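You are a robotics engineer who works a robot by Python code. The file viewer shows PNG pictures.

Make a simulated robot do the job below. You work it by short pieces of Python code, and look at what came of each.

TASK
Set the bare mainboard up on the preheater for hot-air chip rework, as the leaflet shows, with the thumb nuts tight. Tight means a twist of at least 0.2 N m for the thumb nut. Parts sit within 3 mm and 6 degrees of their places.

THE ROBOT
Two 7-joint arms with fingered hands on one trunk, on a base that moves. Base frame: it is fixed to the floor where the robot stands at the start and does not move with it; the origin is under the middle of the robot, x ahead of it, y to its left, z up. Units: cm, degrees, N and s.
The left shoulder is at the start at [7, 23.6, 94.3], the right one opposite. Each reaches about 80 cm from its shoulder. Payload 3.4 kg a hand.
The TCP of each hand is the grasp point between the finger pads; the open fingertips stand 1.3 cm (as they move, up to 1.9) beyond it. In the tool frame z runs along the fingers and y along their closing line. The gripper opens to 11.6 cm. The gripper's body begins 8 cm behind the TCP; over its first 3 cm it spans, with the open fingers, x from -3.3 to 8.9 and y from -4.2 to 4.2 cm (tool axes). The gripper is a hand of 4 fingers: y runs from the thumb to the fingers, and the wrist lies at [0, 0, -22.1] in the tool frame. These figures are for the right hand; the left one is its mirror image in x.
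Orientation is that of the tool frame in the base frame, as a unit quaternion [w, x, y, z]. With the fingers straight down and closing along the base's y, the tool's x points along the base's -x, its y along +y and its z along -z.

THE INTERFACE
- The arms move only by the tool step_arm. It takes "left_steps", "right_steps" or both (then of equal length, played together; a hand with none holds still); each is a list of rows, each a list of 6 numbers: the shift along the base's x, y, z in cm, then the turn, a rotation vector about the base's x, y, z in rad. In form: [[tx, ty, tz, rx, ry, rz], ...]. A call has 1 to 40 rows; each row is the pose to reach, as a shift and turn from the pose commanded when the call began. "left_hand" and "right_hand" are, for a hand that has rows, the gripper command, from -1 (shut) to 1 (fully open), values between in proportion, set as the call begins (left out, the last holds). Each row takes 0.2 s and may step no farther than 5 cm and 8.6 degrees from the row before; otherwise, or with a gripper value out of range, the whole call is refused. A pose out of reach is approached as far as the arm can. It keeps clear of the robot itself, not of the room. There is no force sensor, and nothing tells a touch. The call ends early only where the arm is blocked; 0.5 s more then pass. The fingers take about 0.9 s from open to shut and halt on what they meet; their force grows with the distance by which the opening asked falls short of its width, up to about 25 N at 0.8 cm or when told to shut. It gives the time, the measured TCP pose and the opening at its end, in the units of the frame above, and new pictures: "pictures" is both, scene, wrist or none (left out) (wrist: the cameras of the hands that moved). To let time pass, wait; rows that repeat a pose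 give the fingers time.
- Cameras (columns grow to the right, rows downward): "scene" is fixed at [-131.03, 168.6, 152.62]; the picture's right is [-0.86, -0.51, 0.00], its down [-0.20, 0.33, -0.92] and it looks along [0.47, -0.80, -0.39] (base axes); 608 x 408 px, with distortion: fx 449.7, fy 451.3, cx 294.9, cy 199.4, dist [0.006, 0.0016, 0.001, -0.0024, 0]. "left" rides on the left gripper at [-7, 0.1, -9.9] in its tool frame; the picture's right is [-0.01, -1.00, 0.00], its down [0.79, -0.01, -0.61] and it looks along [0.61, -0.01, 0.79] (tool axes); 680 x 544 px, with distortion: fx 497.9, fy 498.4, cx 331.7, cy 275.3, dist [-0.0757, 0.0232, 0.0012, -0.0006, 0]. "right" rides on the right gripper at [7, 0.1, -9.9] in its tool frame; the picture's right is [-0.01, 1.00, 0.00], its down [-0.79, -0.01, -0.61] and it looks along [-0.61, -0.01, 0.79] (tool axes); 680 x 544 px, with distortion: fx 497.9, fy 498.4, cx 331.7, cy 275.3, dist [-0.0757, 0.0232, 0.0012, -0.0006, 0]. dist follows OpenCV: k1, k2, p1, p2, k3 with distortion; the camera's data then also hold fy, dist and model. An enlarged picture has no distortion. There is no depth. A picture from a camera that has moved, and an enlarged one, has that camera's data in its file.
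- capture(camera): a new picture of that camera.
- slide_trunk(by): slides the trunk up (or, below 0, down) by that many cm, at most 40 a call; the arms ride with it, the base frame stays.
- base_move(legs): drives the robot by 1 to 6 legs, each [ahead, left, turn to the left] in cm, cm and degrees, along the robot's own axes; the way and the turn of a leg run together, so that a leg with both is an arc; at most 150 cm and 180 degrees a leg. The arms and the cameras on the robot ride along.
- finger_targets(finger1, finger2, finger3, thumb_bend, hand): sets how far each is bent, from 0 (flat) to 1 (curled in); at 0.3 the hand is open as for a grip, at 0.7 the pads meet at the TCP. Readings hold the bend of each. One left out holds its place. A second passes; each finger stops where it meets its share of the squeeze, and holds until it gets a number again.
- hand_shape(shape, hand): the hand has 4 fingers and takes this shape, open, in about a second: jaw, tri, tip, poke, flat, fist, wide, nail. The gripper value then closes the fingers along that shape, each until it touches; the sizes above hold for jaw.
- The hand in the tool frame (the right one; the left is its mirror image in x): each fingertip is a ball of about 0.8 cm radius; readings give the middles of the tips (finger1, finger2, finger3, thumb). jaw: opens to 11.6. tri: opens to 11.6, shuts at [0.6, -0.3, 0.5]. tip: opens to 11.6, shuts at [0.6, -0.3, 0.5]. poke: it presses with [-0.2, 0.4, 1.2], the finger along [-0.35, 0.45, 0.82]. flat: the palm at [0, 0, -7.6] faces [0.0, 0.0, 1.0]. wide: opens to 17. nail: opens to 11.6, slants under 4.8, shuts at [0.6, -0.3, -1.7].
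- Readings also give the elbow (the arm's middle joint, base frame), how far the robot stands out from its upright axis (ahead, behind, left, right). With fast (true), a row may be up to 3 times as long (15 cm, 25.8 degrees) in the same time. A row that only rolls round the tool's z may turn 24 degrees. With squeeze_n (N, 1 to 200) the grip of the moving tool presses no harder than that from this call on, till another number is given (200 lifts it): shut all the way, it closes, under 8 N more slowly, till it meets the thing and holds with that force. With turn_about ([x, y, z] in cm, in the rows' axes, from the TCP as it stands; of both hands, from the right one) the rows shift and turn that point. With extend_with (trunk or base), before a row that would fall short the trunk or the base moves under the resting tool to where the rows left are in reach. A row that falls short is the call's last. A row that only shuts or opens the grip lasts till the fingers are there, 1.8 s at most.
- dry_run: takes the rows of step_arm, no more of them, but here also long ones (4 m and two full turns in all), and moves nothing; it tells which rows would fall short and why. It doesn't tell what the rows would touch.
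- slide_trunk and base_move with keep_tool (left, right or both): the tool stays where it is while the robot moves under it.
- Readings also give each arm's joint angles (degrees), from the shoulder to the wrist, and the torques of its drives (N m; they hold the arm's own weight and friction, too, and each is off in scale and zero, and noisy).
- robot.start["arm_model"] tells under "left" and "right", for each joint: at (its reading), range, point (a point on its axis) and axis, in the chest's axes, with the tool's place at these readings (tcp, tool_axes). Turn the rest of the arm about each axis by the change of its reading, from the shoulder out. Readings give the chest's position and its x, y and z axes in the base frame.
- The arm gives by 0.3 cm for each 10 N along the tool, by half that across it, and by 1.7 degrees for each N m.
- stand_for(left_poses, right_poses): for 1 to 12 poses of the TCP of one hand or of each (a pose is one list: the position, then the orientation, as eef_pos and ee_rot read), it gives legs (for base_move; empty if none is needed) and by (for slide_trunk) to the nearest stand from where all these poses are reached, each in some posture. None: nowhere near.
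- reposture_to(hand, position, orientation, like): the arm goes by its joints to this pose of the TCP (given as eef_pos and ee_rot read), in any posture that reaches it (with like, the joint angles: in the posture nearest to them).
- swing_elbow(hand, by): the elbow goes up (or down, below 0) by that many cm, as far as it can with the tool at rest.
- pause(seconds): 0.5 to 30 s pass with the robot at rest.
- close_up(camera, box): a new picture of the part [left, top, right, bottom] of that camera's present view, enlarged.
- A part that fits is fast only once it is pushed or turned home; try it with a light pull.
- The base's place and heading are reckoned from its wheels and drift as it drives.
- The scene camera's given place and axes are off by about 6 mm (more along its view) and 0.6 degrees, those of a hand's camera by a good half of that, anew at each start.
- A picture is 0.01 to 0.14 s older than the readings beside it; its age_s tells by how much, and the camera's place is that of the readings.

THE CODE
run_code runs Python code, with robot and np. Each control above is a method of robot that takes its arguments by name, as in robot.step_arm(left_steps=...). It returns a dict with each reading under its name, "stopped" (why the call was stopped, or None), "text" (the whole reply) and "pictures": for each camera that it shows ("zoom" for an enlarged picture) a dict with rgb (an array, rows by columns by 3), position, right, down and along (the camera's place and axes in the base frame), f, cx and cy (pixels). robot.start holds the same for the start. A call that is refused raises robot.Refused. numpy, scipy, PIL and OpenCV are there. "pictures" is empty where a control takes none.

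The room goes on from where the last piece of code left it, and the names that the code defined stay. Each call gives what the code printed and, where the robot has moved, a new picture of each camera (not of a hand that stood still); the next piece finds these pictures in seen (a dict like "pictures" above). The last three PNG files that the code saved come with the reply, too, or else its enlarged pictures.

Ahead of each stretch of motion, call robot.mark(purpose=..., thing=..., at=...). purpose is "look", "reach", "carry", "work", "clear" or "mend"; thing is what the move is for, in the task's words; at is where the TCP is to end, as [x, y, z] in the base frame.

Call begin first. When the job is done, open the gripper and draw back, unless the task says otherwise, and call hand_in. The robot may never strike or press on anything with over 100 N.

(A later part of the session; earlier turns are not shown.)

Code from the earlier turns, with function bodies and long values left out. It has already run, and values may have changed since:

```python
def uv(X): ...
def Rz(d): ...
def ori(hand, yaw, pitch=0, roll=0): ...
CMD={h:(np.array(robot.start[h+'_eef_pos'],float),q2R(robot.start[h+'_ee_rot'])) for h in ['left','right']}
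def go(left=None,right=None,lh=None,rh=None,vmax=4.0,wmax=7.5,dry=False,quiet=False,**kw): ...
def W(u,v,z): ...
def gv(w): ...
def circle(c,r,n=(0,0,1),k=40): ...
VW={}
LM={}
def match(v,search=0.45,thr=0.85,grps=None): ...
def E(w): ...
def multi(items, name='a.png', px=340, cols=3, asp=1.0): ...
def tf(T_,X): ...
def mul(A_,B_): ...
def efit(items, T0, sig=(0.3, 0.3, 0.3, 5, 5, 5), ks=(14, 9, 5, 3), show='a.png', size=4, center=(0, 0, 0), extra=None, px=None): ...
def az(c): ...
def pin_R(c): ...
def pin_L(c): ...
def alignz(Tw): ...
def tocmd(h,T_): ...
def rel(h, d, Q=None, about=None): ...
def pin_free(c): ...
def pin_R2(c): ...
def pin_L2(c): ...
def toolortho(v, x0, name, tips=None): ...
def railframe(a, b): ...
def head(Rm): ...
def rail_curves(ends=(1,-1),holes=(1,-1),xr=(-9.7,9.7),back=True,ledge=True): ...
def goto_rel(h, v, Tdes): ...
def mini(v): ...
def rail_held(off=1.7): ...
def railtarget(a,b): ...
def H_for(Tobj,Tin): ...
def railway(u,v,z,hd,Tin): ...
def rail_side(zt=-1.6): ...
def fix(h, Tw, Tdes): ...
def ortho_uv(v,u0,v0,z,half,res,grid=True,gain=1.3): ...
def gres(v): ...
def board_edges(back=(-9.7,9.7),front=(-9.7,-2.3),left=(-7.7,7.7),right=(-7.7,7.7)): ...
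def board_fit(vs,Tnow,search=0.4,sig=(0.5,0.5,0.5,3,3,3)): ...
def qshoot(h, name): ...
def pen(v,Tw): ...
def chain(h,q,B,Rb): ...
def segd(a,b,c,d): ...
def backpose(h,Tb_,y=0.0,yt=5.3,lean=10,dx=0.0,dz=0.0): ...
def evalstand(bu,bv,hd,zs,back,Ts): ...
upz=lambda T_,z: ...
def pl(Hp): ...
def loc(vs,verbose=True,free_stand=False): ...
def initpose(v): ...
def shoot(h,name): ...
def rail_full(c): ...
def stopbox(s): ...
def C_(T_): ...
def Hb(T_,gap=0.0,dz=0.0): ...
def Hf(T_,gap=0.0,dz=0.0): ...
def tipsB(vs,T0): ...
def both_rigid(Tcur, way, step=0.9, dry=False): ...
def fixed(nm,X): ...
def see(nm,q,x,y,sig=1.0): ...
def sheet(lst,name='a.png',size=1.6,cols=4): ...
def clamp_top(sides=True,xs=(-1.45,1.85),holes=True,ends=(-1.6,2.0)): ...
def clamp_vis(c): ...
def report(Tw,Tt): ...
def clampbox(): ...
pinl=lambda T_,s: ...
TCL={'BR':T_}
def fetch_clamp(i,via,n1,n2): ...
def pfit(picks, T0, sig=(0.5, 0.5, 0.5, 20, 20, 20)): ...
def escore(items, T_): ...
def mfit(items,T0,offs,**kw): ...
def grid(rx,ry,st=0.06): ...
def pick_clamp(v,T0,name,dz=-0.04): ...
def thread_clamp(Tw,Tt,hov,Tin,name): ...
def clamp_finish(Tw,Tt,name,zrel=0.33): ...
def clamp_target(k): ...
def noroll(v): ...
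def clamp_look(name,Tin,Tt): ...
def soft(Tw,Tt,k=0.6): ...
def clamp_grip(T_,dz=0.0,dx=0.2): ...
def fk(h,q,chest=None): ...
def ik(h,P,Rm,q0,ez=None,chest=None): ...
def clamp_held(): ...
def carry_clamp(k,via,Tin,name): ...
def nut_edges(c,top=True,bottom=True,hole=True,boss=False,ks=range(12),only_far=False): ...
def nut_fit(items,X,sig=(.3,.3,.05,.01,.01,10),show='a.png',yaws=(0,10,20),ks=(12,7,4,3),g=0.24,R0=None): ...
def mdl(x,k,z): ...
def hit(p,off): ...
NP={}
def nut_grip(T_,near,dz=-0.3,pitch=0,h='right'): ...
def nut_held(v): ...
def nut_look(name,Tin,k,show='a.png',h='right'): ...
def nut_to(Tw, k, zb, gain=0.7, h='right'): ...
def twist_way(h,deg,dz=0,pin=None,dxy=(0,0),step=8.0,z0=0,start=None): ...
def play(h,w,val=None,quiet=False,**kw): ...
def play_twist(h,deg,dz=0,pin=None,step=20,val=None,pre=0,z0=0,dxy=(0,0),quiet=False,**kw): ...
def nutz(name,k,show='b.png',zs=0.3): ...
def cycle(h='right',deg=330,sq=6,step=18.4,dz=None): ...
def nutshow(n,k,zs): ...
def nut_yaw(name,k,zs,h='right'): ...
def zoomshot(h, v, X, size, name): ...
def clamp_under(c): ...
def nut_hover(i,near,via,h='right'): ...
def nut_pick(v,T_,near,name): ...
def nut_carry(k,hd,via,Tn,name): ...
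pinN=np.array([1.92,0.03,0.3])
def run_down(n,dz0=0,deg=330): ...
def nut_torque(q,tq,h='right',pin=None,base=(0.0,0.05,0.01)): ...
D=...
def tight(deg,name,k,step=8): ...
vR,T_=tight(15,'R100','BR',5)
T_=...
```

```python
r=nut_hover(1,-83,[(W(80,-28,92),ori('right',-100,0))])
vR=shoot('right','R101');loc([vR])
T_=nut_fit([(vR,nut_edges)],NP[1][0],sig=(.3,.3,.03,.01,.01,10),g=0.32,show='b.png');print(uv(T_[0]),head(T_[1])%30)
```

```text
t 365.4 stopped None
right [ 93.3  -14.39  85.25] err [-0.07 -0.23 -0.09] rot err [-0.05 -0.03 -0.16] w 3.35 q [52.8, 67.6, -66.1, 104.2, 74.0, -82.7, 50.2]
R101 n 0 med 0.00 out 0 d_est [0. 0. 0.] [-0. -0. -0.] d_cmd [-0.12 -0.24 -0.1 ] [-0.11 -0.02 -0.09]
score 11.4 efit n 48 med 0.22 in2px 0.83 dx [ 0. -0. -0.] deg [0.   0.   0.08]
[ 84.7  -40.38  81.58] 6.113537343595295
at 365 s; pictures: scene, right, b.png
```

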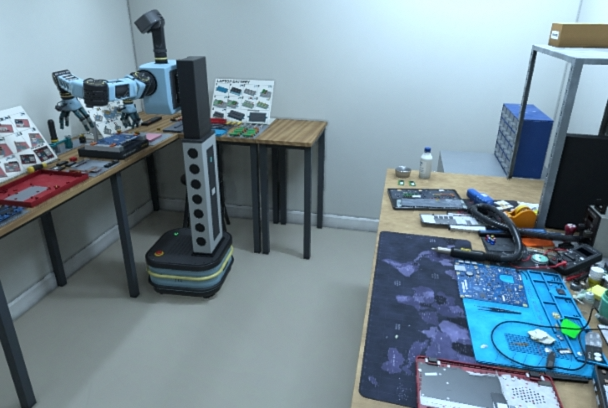

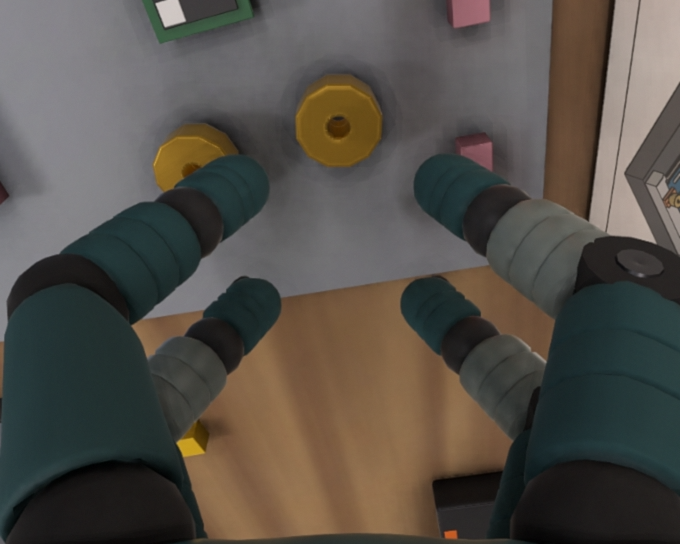

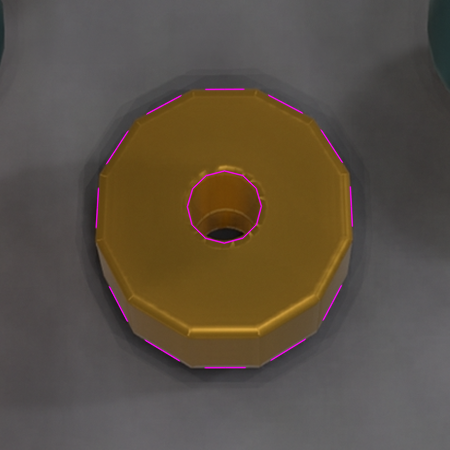

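```python
v2,Tn=nut_pick(vR,(T_[0],T_[1]),-83,'R102')
assert abs(Tn[0][0]-1.9)<0.25 and abs(Tn[0][2]-0.15)<0.25
vR,Tw,Tn=nut_carry('BL',17,[(W(82,-36,89.5),ori('right',-68,0)),(W(75,-20,93.5),ori('right',-32,0)),(W(75,-5,93.5),ori('right',0,0))],Tn,'R103')
vL=shoot('left','L103');match(vL,0.45,0.85);loc([vL]);S=LM['studBL']['X']
multi([(vL,S,6,[tf(Tw,circle([0,0,0],1.28)),tf(Tw,circle([0,0,-1],1.28)),circle(S,0.2)])],'c.png',px=500)
```

```text
t 367.4 stopped None
right [ 93.26 -13.93  81.87] err [ 0.04 -0.   -0.07] rot err [-0.25  0.02  0.25] w 3.35 q [49.9, 65.2, -67.7, 101.4, 71.2, -79.0, 50.3]
t 368.9 None w 1.58 [[1.88, 2.06, 0.48], [-1.89, 1.06, 0.38], [-1.87, -0.85, 0.54], [1.87, -1.85, 0.5]] [0.61, 0.68, 0.7, 0.63]
score 11.0 efit n 31 med 0.28 in2px 0.94 dx [-0. -0. -0.] deg [ 0.09 -0.11 -0.05]
[ 84.83 -40.34  81.58] 7.768902239156134 [-0.02 -0.02  1.  ]
nut in hand [1.78 0.1  0.28] [-0.03 -0.02 -1.  ]
t 374.0 stopped None
right [74.38 27.93 91.48] err [ 0.07 -0.08  0.17] rot err [ 0.27 -0.03 -0.19] w 1.51 q [75.1, -10.0, -82.8, 68.6, 72.5, -93.3, -7.9]
R103 n 5 med 0.25 out 0 d_est [ 0.14 -0.08  0.09] [-0.01 -0.02 -0.07] d_cmd [ 0.18 -0.1   0.15] [ 0.19 -0.03 -0.21]
score 10.8 efit n 26 med 0.22 in2px 0.96 dx [ 0. -0.  0.] deg [0.17 0.24 0.29]
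boss off stud tip [ 0.06 -0.09  0.67] top off [ 0.14 -0.14  2.17] up [ 0.05 -0.04  1.  ]
L103 n 31 med 0.24 out 0 d_est [ 0.11 -0.03  0.06] [-0.01 -0.06 -0.17] d_cmd [ 0.04 -0.07 -0.09] [-0.06 -0.26 -0.32]
at 374 s; pictures: scene, right, b.png, a.png, c.png
```

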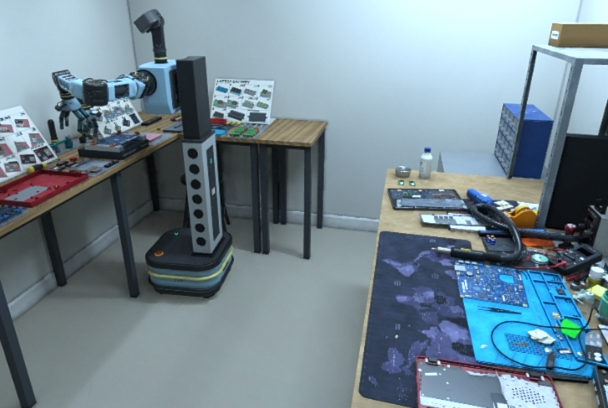

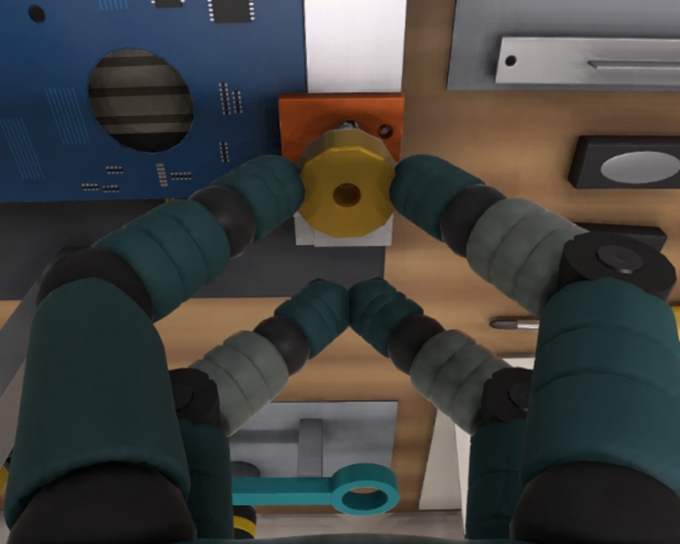

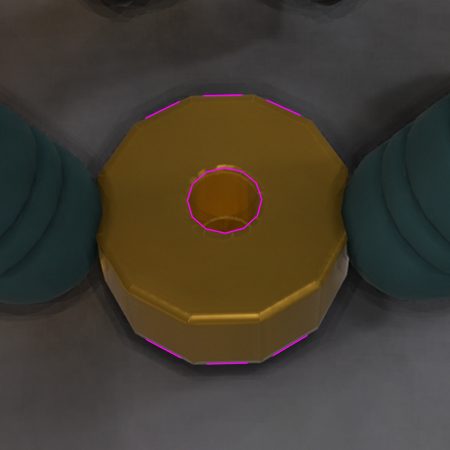

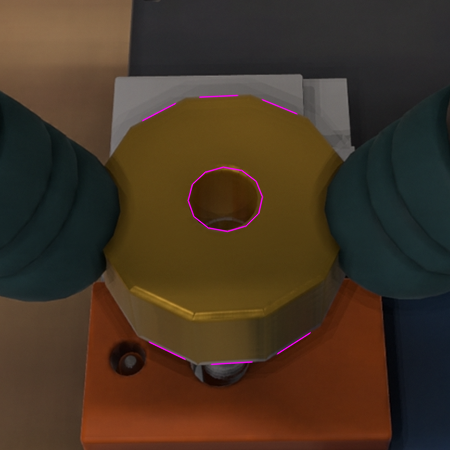

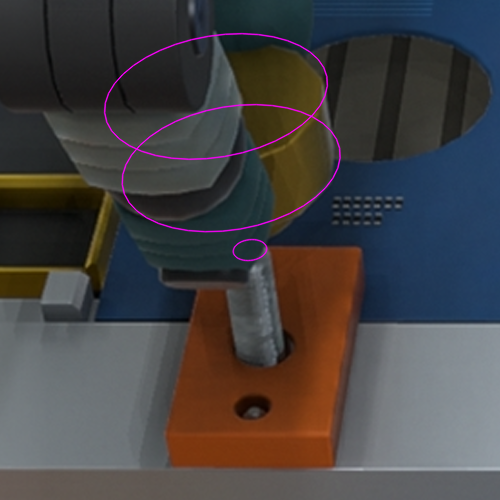

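```python
r=go(right=[rel('right',W(-0.08,0.08,-0.4))],vmax=0.3)
vR,Tw,Tn=nut_look('R104',Tn,'BL')
vL=shoot('left','L104');match(vL,0.45,0.85);loc([vL],verbose=0)
multi([(vL,S,6,[tf(Tw,circle([0,0,0],1.28)),tf(Tw,circle([0,0,-1],1.28)),circle(S,0.2)])],'c.png',px=500)
```

```text
t 374.6 stopped None
right [74.23 27.86 90.94] err [ 0.02 -0.2   0.03] rot err [ 0.15 -0.05 -0.19] w 1.51 q [74.7, -10.2, -83.1, 68.3, 72.2, -92.9, -7.9]
R104 n 4 med 0.31 out 0 d_est [0.16 0.1  0.07] [ 0.03 -0.02 -0.05] d_cmd [ 0.17 -0.11  0.11] [ 0.17 -0.04 -0.24]
score 10.8 efit n 26 med 0.23 in2px 0.92 dx [-0.  0.  0.] deg [-0.02  0.02  0.  ]
boss off stud tip [-0.03 -0.01  0.23] top off [ 0.05 -0.06  1.73] up [ 0.05 -0.04  1.  ]
at 375 s; pictures: scene, right, a.png, c.png
```

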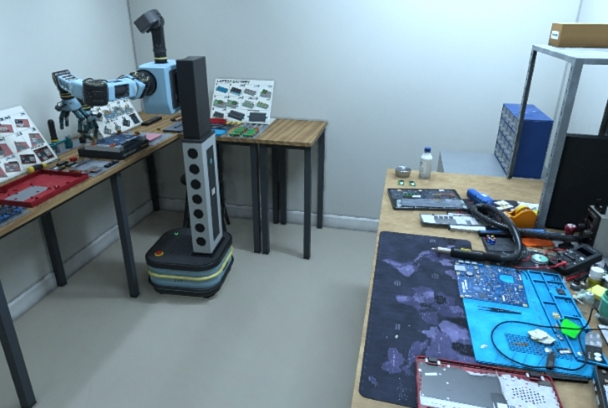

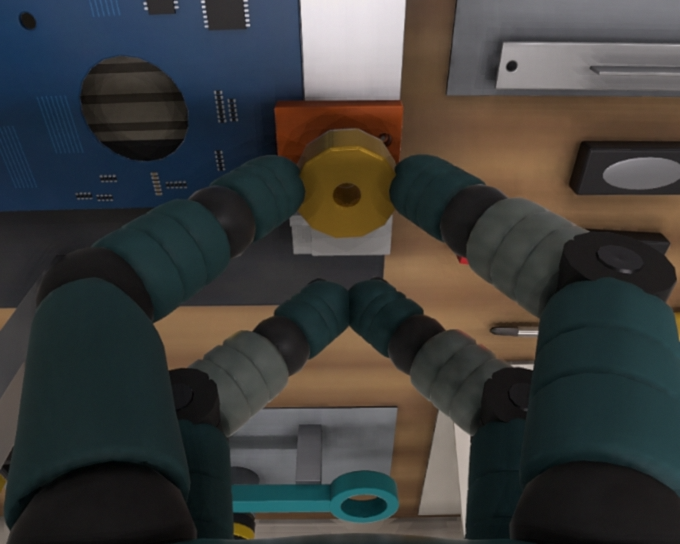

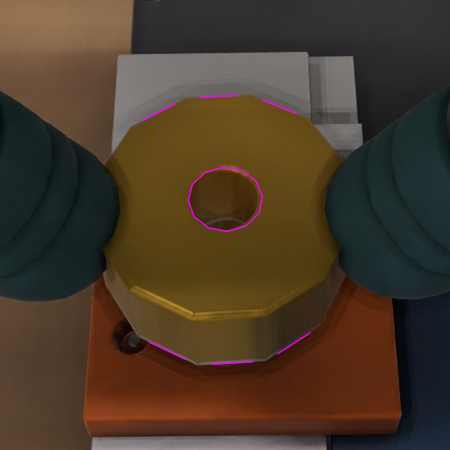

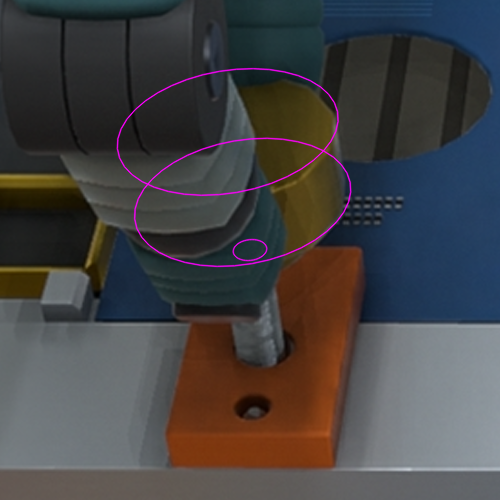

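```python
r=go(right=[rel('right',W(0,0,-0.5)),rel('right',W(-0.03,0.03,-1.42))],vmax=0.33)
vR,Tw,Tn=nut_look('R105',Tn,'BL');print(Tn[0],r['right_fingertips'],nut_torque(r['right_joint angles'],r['right_joint torques']))
```

```text
t 376.0 stopped None
right [74.2  27.96 89.62] err [ 0.03 -0.12  0.13] rot err [ 0.15 -0.05 -0.19] w 1.51 q [74.0, -10.4, -85.1, 67.4, 72.3, -90.8, -8.0]
R105 n 4 med 0.48 out 0 d_est [ 0.16 -0.04  0.02] [ 0.01 -0.09 -0.16] d_cmd [ 0.17 -0.1   0.14] [ 0.13 -0.11 -0.36]
score 10.6 efit n 26 med 0.21 in2px 0.92 dx [-0.   -0.    0.01] deg [-0.06 -0.   -0.01]
boss off stud tip [ 0.02 -0.01 -1.09] top off [ 0.06 -0.05  0.41] up [ 0.03 -0.03  1.  ]
[1.74 0.09 0.19] [[1.91, 1.97, 0.45], [-1.9, 0.77, 0.28], [-1.9, -0.39, 0.29], [1.92, -1.7, 0.34]] [ 1.21  1.34 -0.03]
at 376 s; pictures: scene, right, a.png
```

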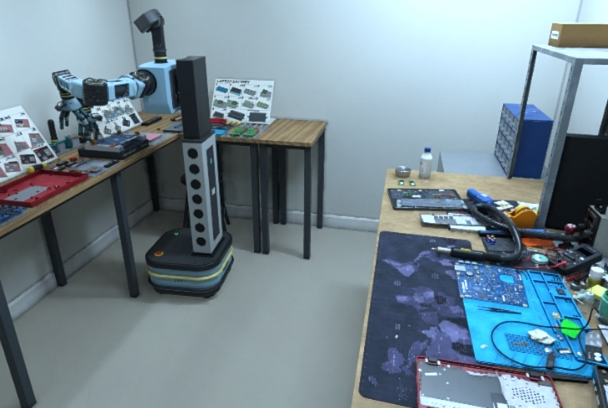

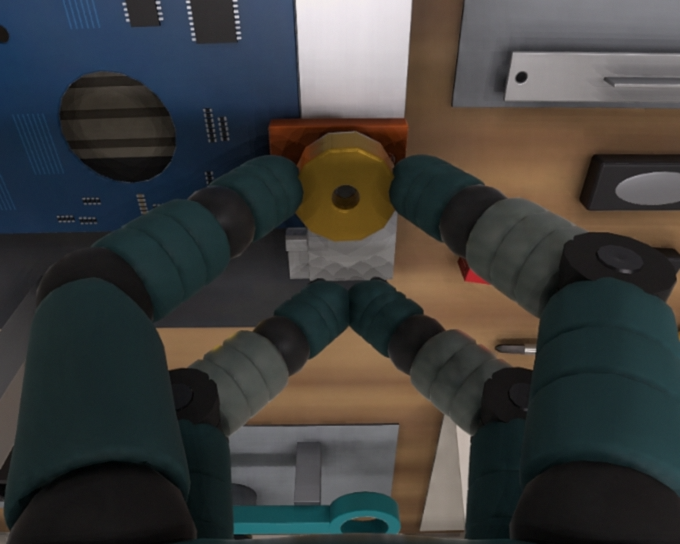

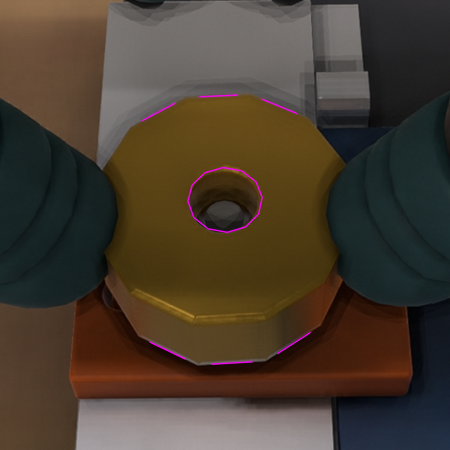

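```python
robot.mark(purpose='work',thing='screw the thumb nut down',at=(CMD['right'][0]-[0,0,0.5]).round(1).tolist())
p0=np.array([1.77,0.09,0.3]);pinN=np.array([1.9,0.05,0.3])
r=play_twist('right',-166,-0.045,pin=p0,step=14,z0=0.05,fast=True)
if not r['stopped']:
    d=Rz(335)@CMD['right'][1]@(p0-pinN)
    r=play_twist('right',335,-0.17,pin=p0,dxy=d[:2],step=24,val=gv(3.4),pre=1,fast=True)
if not r['stopped']:
    r=play_twist('right',-335,-0.09,step=19.8,val=-1,pre=1,fast=True,squeeze_n=6)
vR,T_=nut_yaw('R106','BL',0.25)
```

```text
t 379.0 stopped None
right [70.99 26.75 89.72] err [ 0.1  -0.07  0.23] rot err [ 0.15  0.23 -0.13] w 1.52 q [59.4, -10.7, -71.8, 76.6, 54.3, -103.2, 159.0]
   tq [9.75, -5.6, 3.95, 2.18, 0.22, -0.65, 0.06] tips [[1.86, 1.86, 0.35], [1.92, -1.7, 0.34]]
t 383.2 stopped None
right [70.53 27.42 89.41] err [-0.03 -0.09  0.09] rot err [-0.15 -0.05  0.21] w 3.45 q [79.6, -10.2, -92.9, 74.3, 80.3, -86.3, -169.3]
   tq [12.54, -3.34, 5.86, 0.12, -0.01, 0.01, -0.03] tips [[1.95, 2.47, 0.53], [1.86, -2.49, 0.39]]
t 388.0 stopped None
right [70.79 26.65 89.25] err [-0.01 -0.07  0.02] rot err [-0.54  0.16 -0.13] w 1.48 q [59.5, -11.1, -72.5, 76.0, 54.5, -103.1, 159.1]
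   tq [10.21, -8.76, 4.1, 2.83, 0.44, 0.36, 0.06] tips [[1.96, 1.95, 0.5], [1.94, -1.67, 0.48]]
score 10.8 efit n 27 med 0.81 in2px 0.89 dx [0.   0.   0.01] deg [0.   0.   0.03]
nut yaw in hand 4.0 abs 4.8 off [ 0.1  -0.04  0.28]
at 388 s; pictures: scene, right, b.png
```

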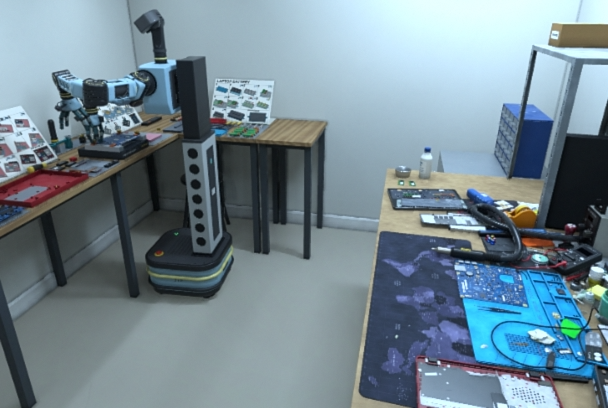

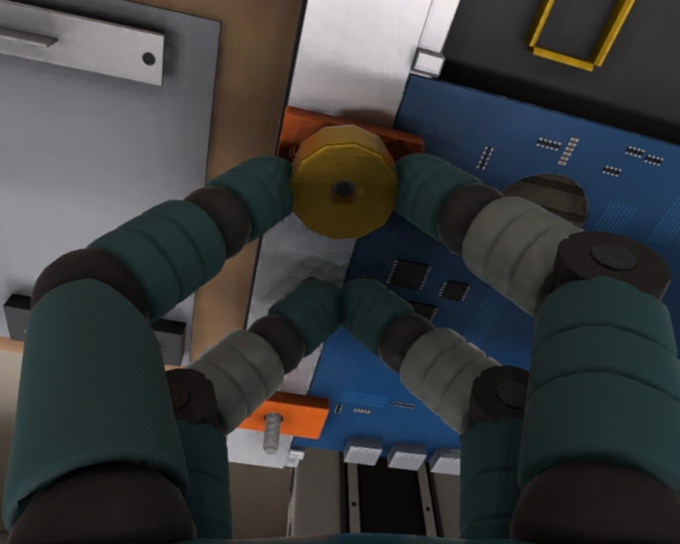

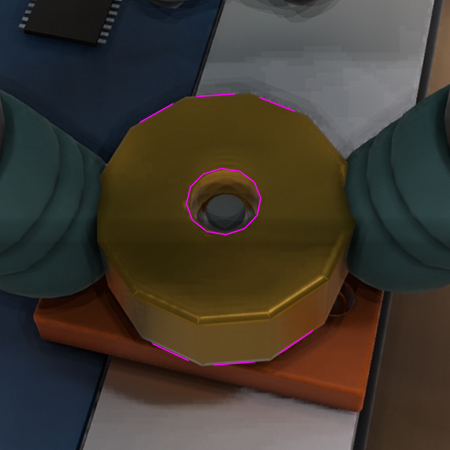

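```python
def stroke(back,deg,dz=-0.09,sq=6,step=20):
    r=play_twist('right',back,0,step=24.5,val=gv(3.4),pre=1,fast=True,quiet=True)
    if r['stopped']: return r
    return play_twist('right',-deg,dz,step=step,val=-1,pre=1,fast=True,squeeze_n=sq)
for b,d in ((334,340),(340,340),(340,340)):
    r=stroke(b,d)
    if r['stopped']: break
vR,T_=nut_yaw('R107','BL',0.0)
multi([(VW['R87'],LM['studFR']['X'],1.5),(VW['R97'],LM['studBR']['X'],1.5),(vR,LM['studBL']['X'],1.5)],'a.png',px=340)
```

```text
t 397.1 stopped None
right [70.63 26.72 89.04] err [-0.08 -0.18 -0.1 ] rot err [-0.4   0.1  -0.49] w 1.57 q [59.2, -11.5, -72.7, 75.5, 54.0, -102.8, 165.6]
   tq [10.45, -8.89, 5.08, 2.85, 0.09, 0.76, 0.01] tips [[1.92, 1.84, 0.37], [1.78, -1.85, 0.4]]
t 406.5 stopped None
right [70.79 26.71 89.21] err [ 0.08 -0.19  0.16] rot err [-0.15  0.03 -0.16] w 1.31 q [60.1, -10.9, -73.5, 75.9, 55.4, -101.9, 165.8]
   tq [10.45, -7.94, 4.27, 2.35, 0.76, -0.21, 0.04] tips [[1.95, 1.79, 0.45], [1.77, -1.75, 0.45]]
t 415.6 stopped None
right [70.83 26.73 89.05] err [ 0.12 -0.17  0.09] rot err [-0.42  0.21 -0.27] w 1.3 q [60.3, -11.0, -73.6, 75.5, 55.7, -101.9, 165.8]
   tq [10.56, -7.97, 5.01, 2.16, 0.35, -0.29, 0.05] tips [[1.94, 1.82, 0.32], [1.9, -1.59, 0.4]]
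score 10.1 efit n 25 med 0.84 in2px 0.96 dx [0.   0.   0.01] deg [0.   0.   0.25]
nut yaw in hand 14.6 abs 9.2 off [ 0.09 -0.04  0.04]
at 416 s; pictures: scene, right, b.png, a.png
```

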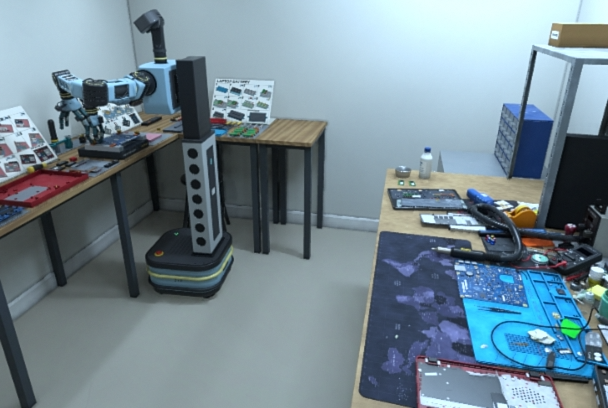

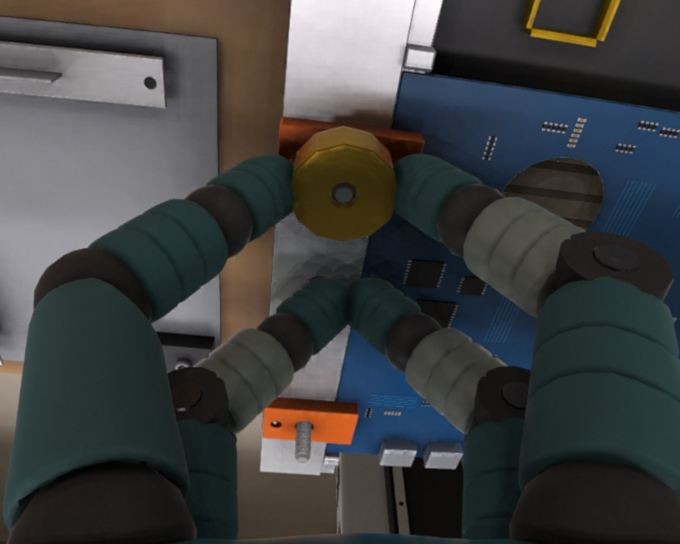

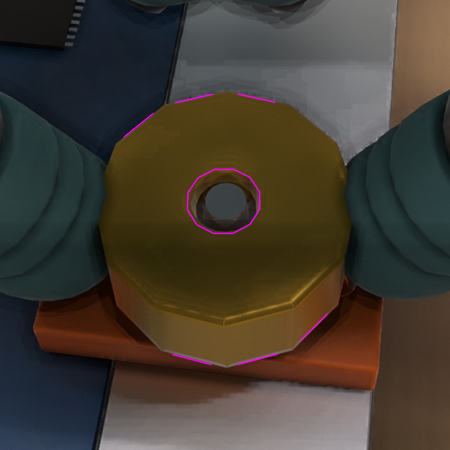

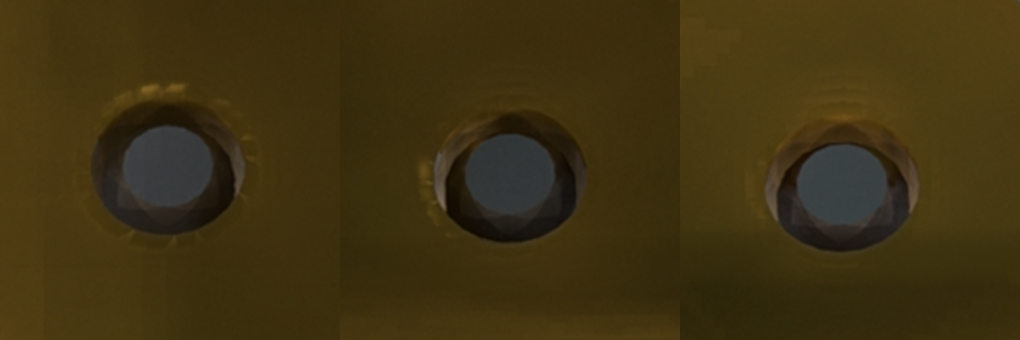

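```python
robot.mark(purpose='work',thing='tighten the thumb nut',at=CMD['right'][0].round(1).tolist())
r=play_twist('right',341,0.03,step=24.5,val=gv(3.4),pre=1,fast=True)
if not r['stopped']:
    r=play_twist('right',-250,-0.06,step=14,val=-1,pre=1,fast=True,squeeze_n=200);print(nut_torque(r['right_joint angles'],r['right_joint torques']))
vR,T_=nut_yaw('R108','BL',-0.05)
```

```text
t 420.0 stopped None
right [70.57 27.48 89.05] err [ 0.01 -0.03  0.06] rot err [-0.25 -0.17  0.09] w 3.38 q [80.4, -10.4, -94.0, 73.8, 81.5, -85.3, -169.3]
   tq [12.0, -1.94, 6.19, 0.47, -0.02, 0.05, 0.0] tips [[1.89, 2.44, 0.52], [1.92, -2.49, 0.48]]
t 424.9 stopped None
right [73.32 25.81 88.91] err [ 0.08 -0.11 -0.02] rot err [-0.26 -0.09  0.02] w 1.39 q [69.2, -6.3, -81.8, 75.8, 67.1, -94.8, 75.5]
   tq [10.91, -7.38, 5.68, 2.25, 1.09, 0.0, 0.12] tips [[1.87, 1.69, 0.38], [1.92, -1.55, 0.3]]
[ 1.02 -4.82  0.2 ]
score 10.2 efit n 25 med 0.29 in2px 0.72 dx [-0.    0.01  0.01] deg [ 0.   -0.   -0.01]
nut yaw in hand 7.3 abs 3.1 off [0.07 0.   0.04]
at 425 s; pictures: scene, right, b.png
```

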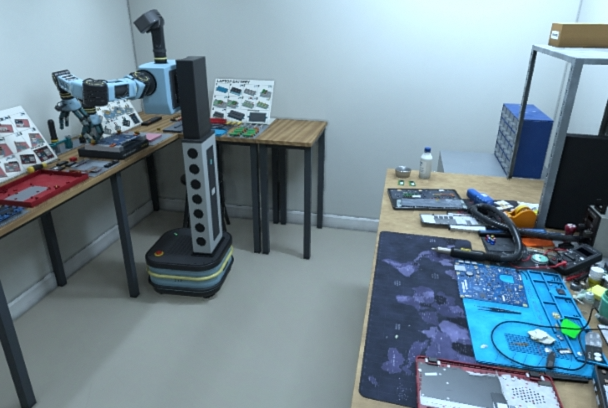

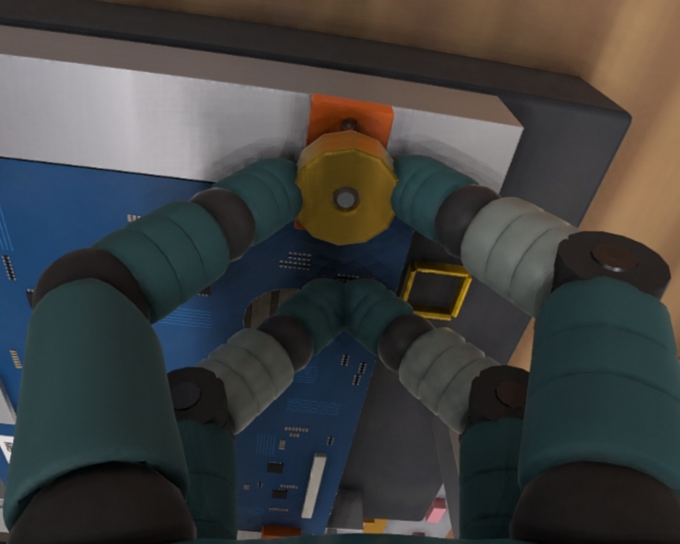

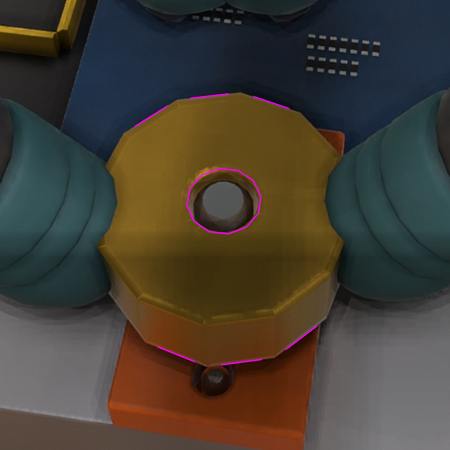

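```python
vR,T_=tight(50,'R109','BL',7.2)
```

```text
t 426.9 stopped None
right [71.73 25.84 88.98] err [ 0.1  -0.1   0.06] rot err [-0.39 -0.04 -0.11] w 1.35 q [65.1, -7.6, -78.7, 77.5, 62.4, -98.2, 126.6]
   tq [10.72, -7.98, 5.2, 2.42, 0.99, 0.05, 0.25] tips [[1.87, 1.69, 0.38], [1.83, -1.62, 0.28]]
force x,y and twist [-2.75 -3.7   0.31]
score 11.9 efit n 28 med 0.77 in2px 0.89 dx [0.   0.01 0.01] deg [ 0.  -0.   0.4]
nut yaw in hand -14.0 abs 21.7 off [ 0.08 -0.01  0.01]
at 427 s; pictures: scene, right, b.png
```

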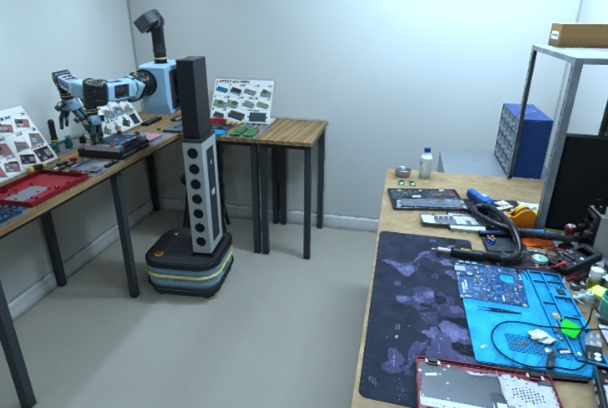

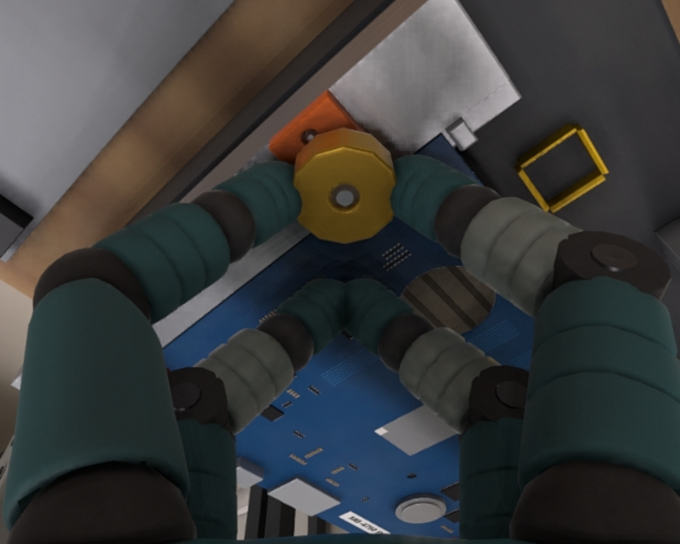

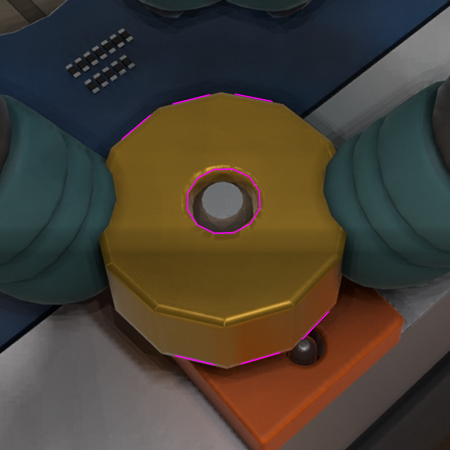

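```python
vR,T_=tight(25,'R110','BL',6.3)
```

```text
t 428.4 stopped None
right [70.98 26.31 88.95] err [-0.   -0.14  0.04] rot err [-0.37  0.29  0.35] w 1.34 q [62.1, -9.4, -75.8, 76.7, 58.6, -100.4, 150.1]
   tq [10.15, -7.8, 4.64, 2.16, 0.73, 0.21, 0.31] tips [[1.87, 1.69, 0.38], [1.83, -1.62, 0.28]]
force x,y and twist [-2.73 -2.39  0.34]
score 10.9 efit n 28 med 0.75 in2px 0.89 dx [0.   0.01 0.01] deg [0.   0.   0.02]
nut yaw in hand -11.6 abs 29.7 off [ 0.1  -0.03  0.03]
at 428 s; pictures: scene, right, b.png
```

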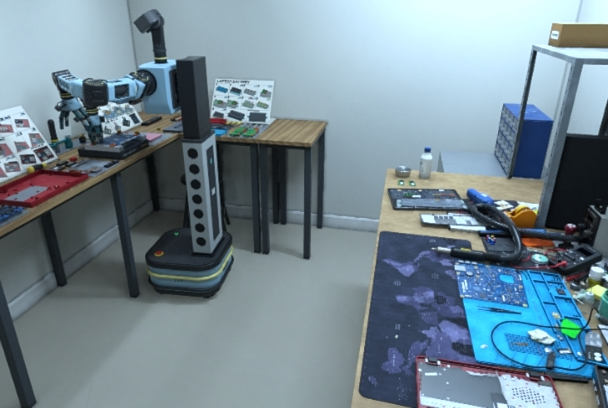

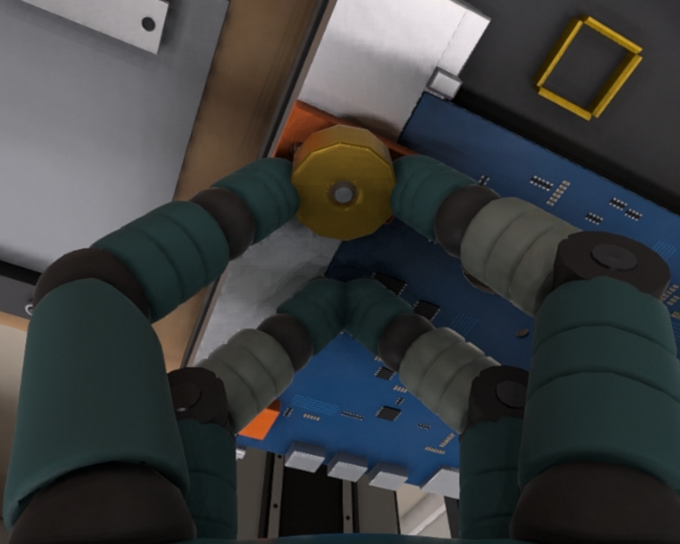

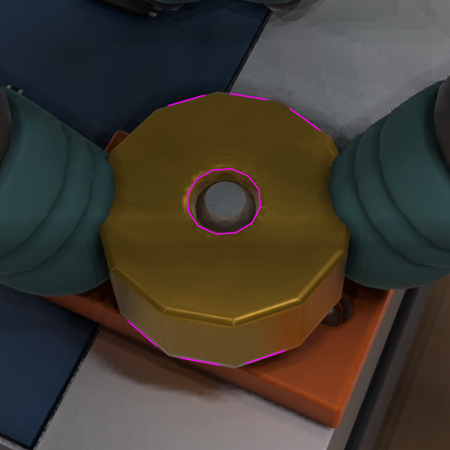

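```python
r=play_twist('right',-13,0,step=6.5);print(nut_torque(r['right_joint angles'],r['right_joint torques']))
r=nut_hover(3,-25,[(W(74,-5,93),ori('right',-115,0)),(W(73,-25,93),ori('right',-62,0))])
vR=shoot('right','R111');loc([vR])
T_=nut_fit([(vR,nut_edges)],NP[3][0],sig=(.3,.3,.03,.01,.01,10),g=0.32,show='b.png');print(uv(T_[0]),head(T_[1])%30)
```

```text
t 429.4 stopped None
right [70.81 26.64 88.95] err [ 0.06 -0.17  0.04] rot err [-0.51  0.06  0.62] w 1.33 q [61.8, -10.3, -75.3, 75.8, 57.8, -100.7, 162.7]
   tq [10.54, -4.58, 4.81, 1.84, 0.14, 0.08, 0.31] tips [[1.87, 1.69, 0.38], [1.83, -1.61, 0.46]]
[-0.81 -0.39  0.31]
t 435.4 stopped None
right [ 90.54 -15.18  85.41] err [-0.12 -0.3   0.05] rot err [-0.09  0.07 -0.11] w 3.3 q [60.6, 73.5, -77.7, 111.3, 76.2, -78.1, -5.2]
R111 n 0 med 0.00 out 0 d_est [0. 0. 0.] [ 0.  0. -0.] d_cmd [-0.07 -0.27  0.  ] [-0.1   0.02 -0.02]
score 11.5 efit n 49 med 1.01 in2px 0.80 dx [-0.01  0.    0.02] deg [ 0.    0.   -3.44]
[ 80.13 -40.85  81.67] 7.541924632494272
at 435 s; pictures: scene, right, b.png
```

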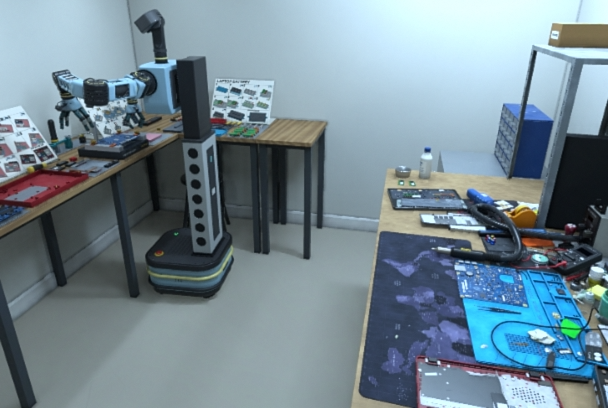

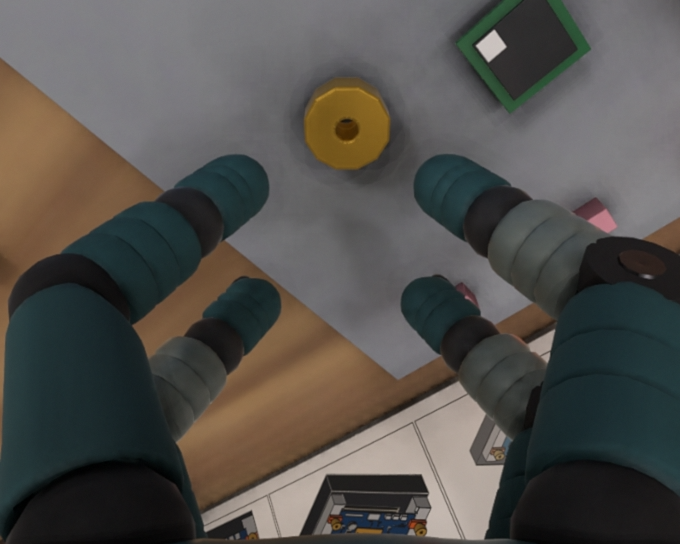

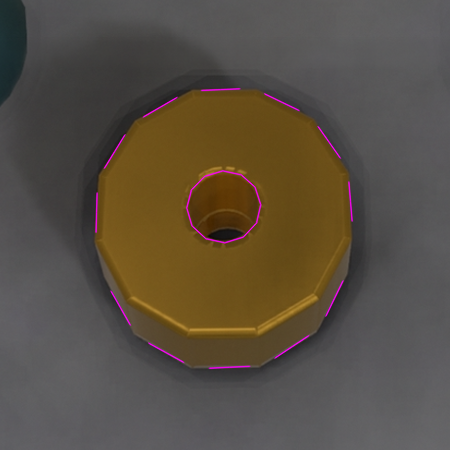

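```python
T_=nut_fit([(vR,nut_edges)],NP[3][0],sig=(.3,.3,.03,.01,.01,10),g=0.24,yaws=(5.5,),show=None);print(uv(T_[0]),head(T_[1])%30)
v2,Tn=nut_pick(vR,T_,-25,'R112')
assert abs(Tn[0][0]-1.9)<0.25 and abs(Tn[0][2]-0.15)<0.28
vR,Tw,Tn=nut_carry('FL',35,[(W(79,-36,89.5),ori('right',-15,0)),(W(73,-22,93.2),ori('right',5,0)),(W(69,-5,93.2),ori('right',27,0))],Tn,'R113')
vL=shoot('left','L113');match(vL,0.45,0.85);loc([vL]);S=LM['studFL']['X']
multi([(vL,S,6,[tf(Tw,circle([0,0,0],1.28)),tf(Tw,circle([0,0,-1],1.28)),circle(S,0.2)])],'c.png',px=500)
```

```text
score 11.4 efit n 48 med 0.31 in2px 0.81 dx [-0.    0.    0.01] deg [ 0.    0.   -0.04]
[ 80.13 -40.85  81.65] 5.503211173900503
t 436.8 stopped None
right [ 90.47 -14.93  81.78] err [-0.1  -0.22 -0.05] rot err [-0.19  0.09 -0.1 ] w 3.3 q [57.2, 70.8, -79.4, 108.1, 73.0, -74.0, -4.9]
t 438.2 None w 1.36 [[1.95, 2.21, 0.52], [-1.91, 0.72, 0.47], [-1.86, -0.67, 0.52], [1.91, -1.93, 0.59]] [0.61, 0.7, 0.7, 0.63]
score 11.3 efit n 31 med 0.29 in2px 0.90 dx [ 0. -0. -0.] deg [ 0.18 -0.06  0.07]
[ 80.24 -40.74  81.65] 6.37107794106486 [ 0.01 -0.03  1.  ]
nut in hand [1.88 0.13 0.13] [-0.03 -0.01 -1.  ]
t 443.4 stopped None
right [63.44 25.28 91.27] err [-0.25 -0.09  0.12] rot err [ 0.23 -0.24 -0.17] w 1.47 q [73.6, -10.1, -87.8, 88.7, 73.2, -94.5, -5.2]
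R113 n 9 med 0.30 out 0 d_est [ 0.15  0.02 -0.04] [ 0.08 -0.09 -0.16] d_cmd [-0.08 -0.06  0.05] [ 0.33 -0.35 -0.27]
score 10.0 efit n 26 med 0.29 in2px 0.96 dx [-0. -0.  0.] deg [ 0.01 -0.09  0.33]
boss off stud tip [-0.08  0.    0.55] top off [-0.07 -0.    2.05] up [ 0.01 -0.01  1.  ]
L113 n 18 med 0.27 out 0 d_est [0.06 0.01 0.02] [ 0.04 -0.03 -0.15] d_cmd [ 0.01 -0.07 -0.03] [ 0.02 -0.24 -0.27]
at 443 s; pictures: scene, right, b.png, a.png, c.png
```

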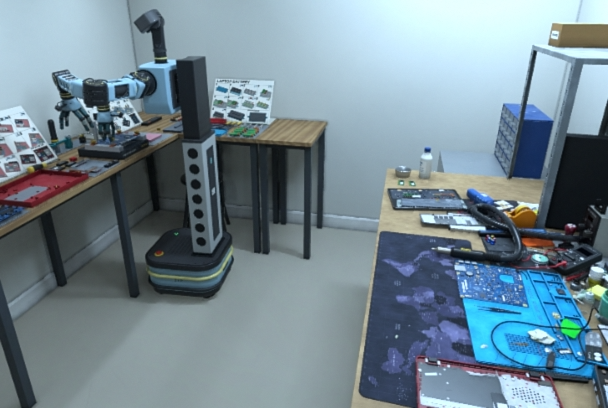

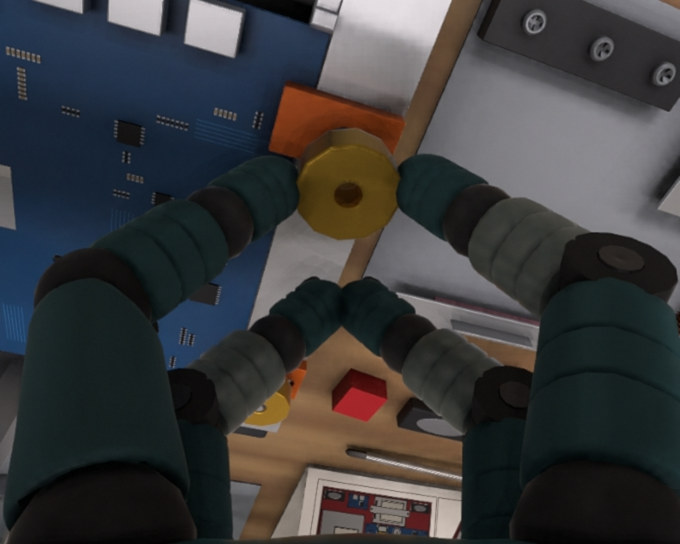

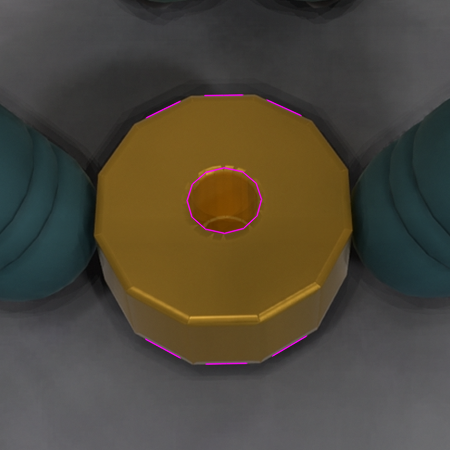

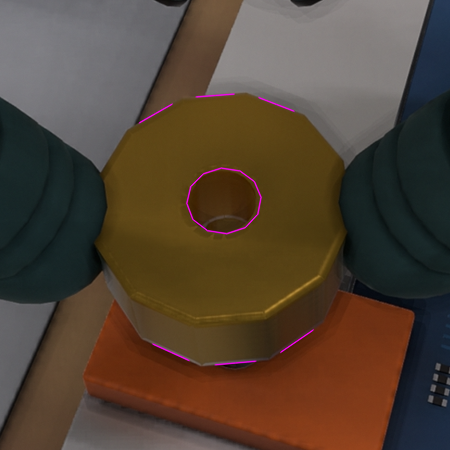

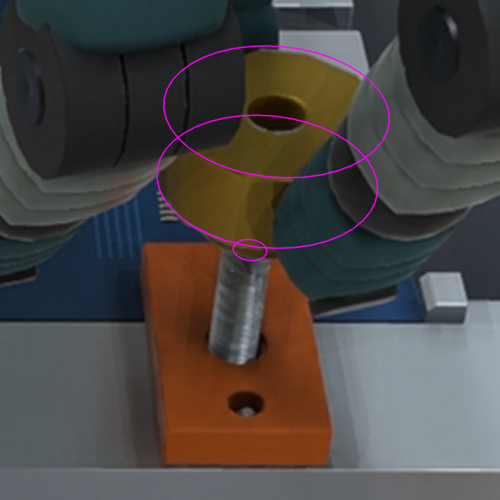

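```python
LM['studFL']['X']=LM['studFL']['X']+W(0.06,0,0);LM['studBL']['X']=LM['studBL']['X']+W(0.08,-0.02,0);S=LM['studFL']['X']
r=go(right=[rel('right',W(0.11,0.0,-0.33))],vmax=0.3)
vR,Tw,Tn=nut_look('R114',Tn,'FL')
```

```text
t 444.1 stopped None
right [63.65 25.4  90.89] err [-0.14 -0.01  0.07] rot err [ 0.23 -0.24 -0.21] w 1.38 q [73.4, -10.1, -88.0, 88.2, 73.0, -94.1, -5.6]
R114 n 7 med 0.20 out 0 d_est [ 0.1  -0.03 -0.03] [ 0.07 -0.04 -0.11] d_cmd [-0.   -0.04  0.04] [ 0.24 -0.29 -0.28]
score 9.6 efit n 26 med 0.21 in2px 0.88 dx [ 0.  0. -0.] deg [0.12 0.13 0.1 ]
boss off stud tip [ 0.06 -0.07  0.19] top off [ 0.1  -0.09  1.68] up [ 0.03 -0.02  1.  ]
at 444 s; pictures: scene, right, a.png
```

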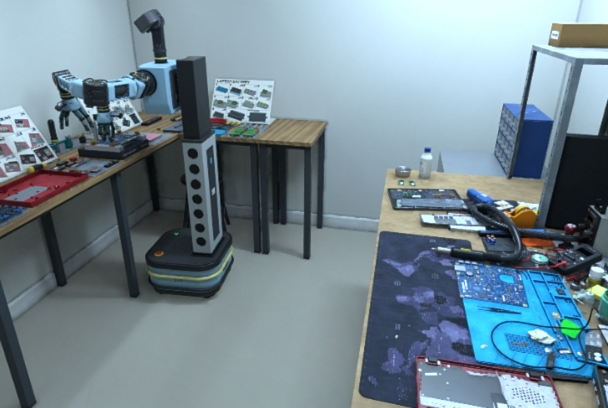

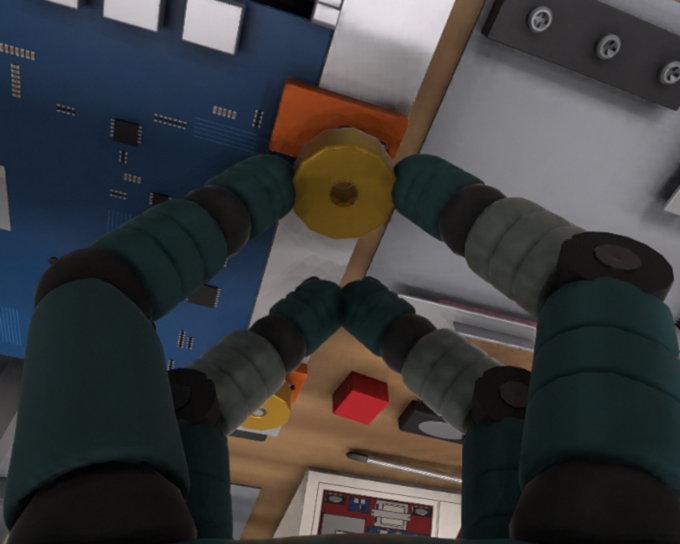

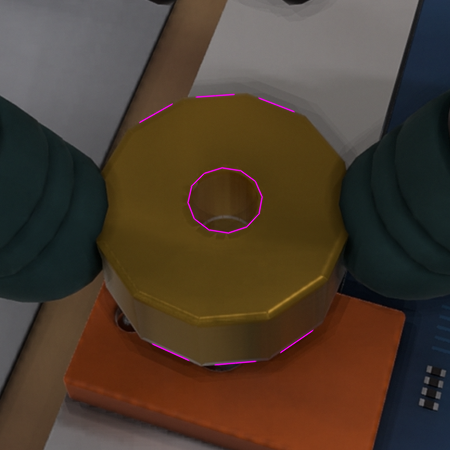

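```python
r=go(right=[rel('right',W(-0.035,0.045,-0.12)),rel('right',W(-0.04,0.06,-1.38))],vmax=0.3)
vR,Tw,Tn=nut_look('R115',Tn,'FL');print(Tn[0],r['right_fingertips'],nut_torque(r['right_joint angles'],r['right_joint torques']))
```

```text
t 445.3 stopped None
right [63.64 25.37 89.49] err [-0.09 -0.08  0.05] rot err [ 0.23 -0.24 -0.21] w 1.34 q [72.2, -10.1, -89.4, 87.5, 71.9, -92.8, -6.0]
R115 n 5 med 0.23 out 0 d_est [0.08 0.01 0.06] [-0.   -0.02 -0.07] d_cmd [ 0.01 -0.05  0.1 ] [ 0.23 -0.22 -0.26]
score 10.1 efit n 28 med 0.25 in2px 0.96 dx [-0.01  0.    0.  ] deg [-0.77 -1.   -0.51]
boss off stud tip [-0.02 -0.06 -1.09] top off [-0.04  0.01  0.41] up [-0.01  0.05  1.  ]
[1.92 0.13 0.1 ] [[1.86, 1.93, 0.54], [-1.87, 0.67, 0.47], [-1.9, -0.63, 0.42], [1.93, -1.8, 0.39]] [-1.77 -0.72 -0.03]
at 445 s; pictures: scene, right, a.png
```

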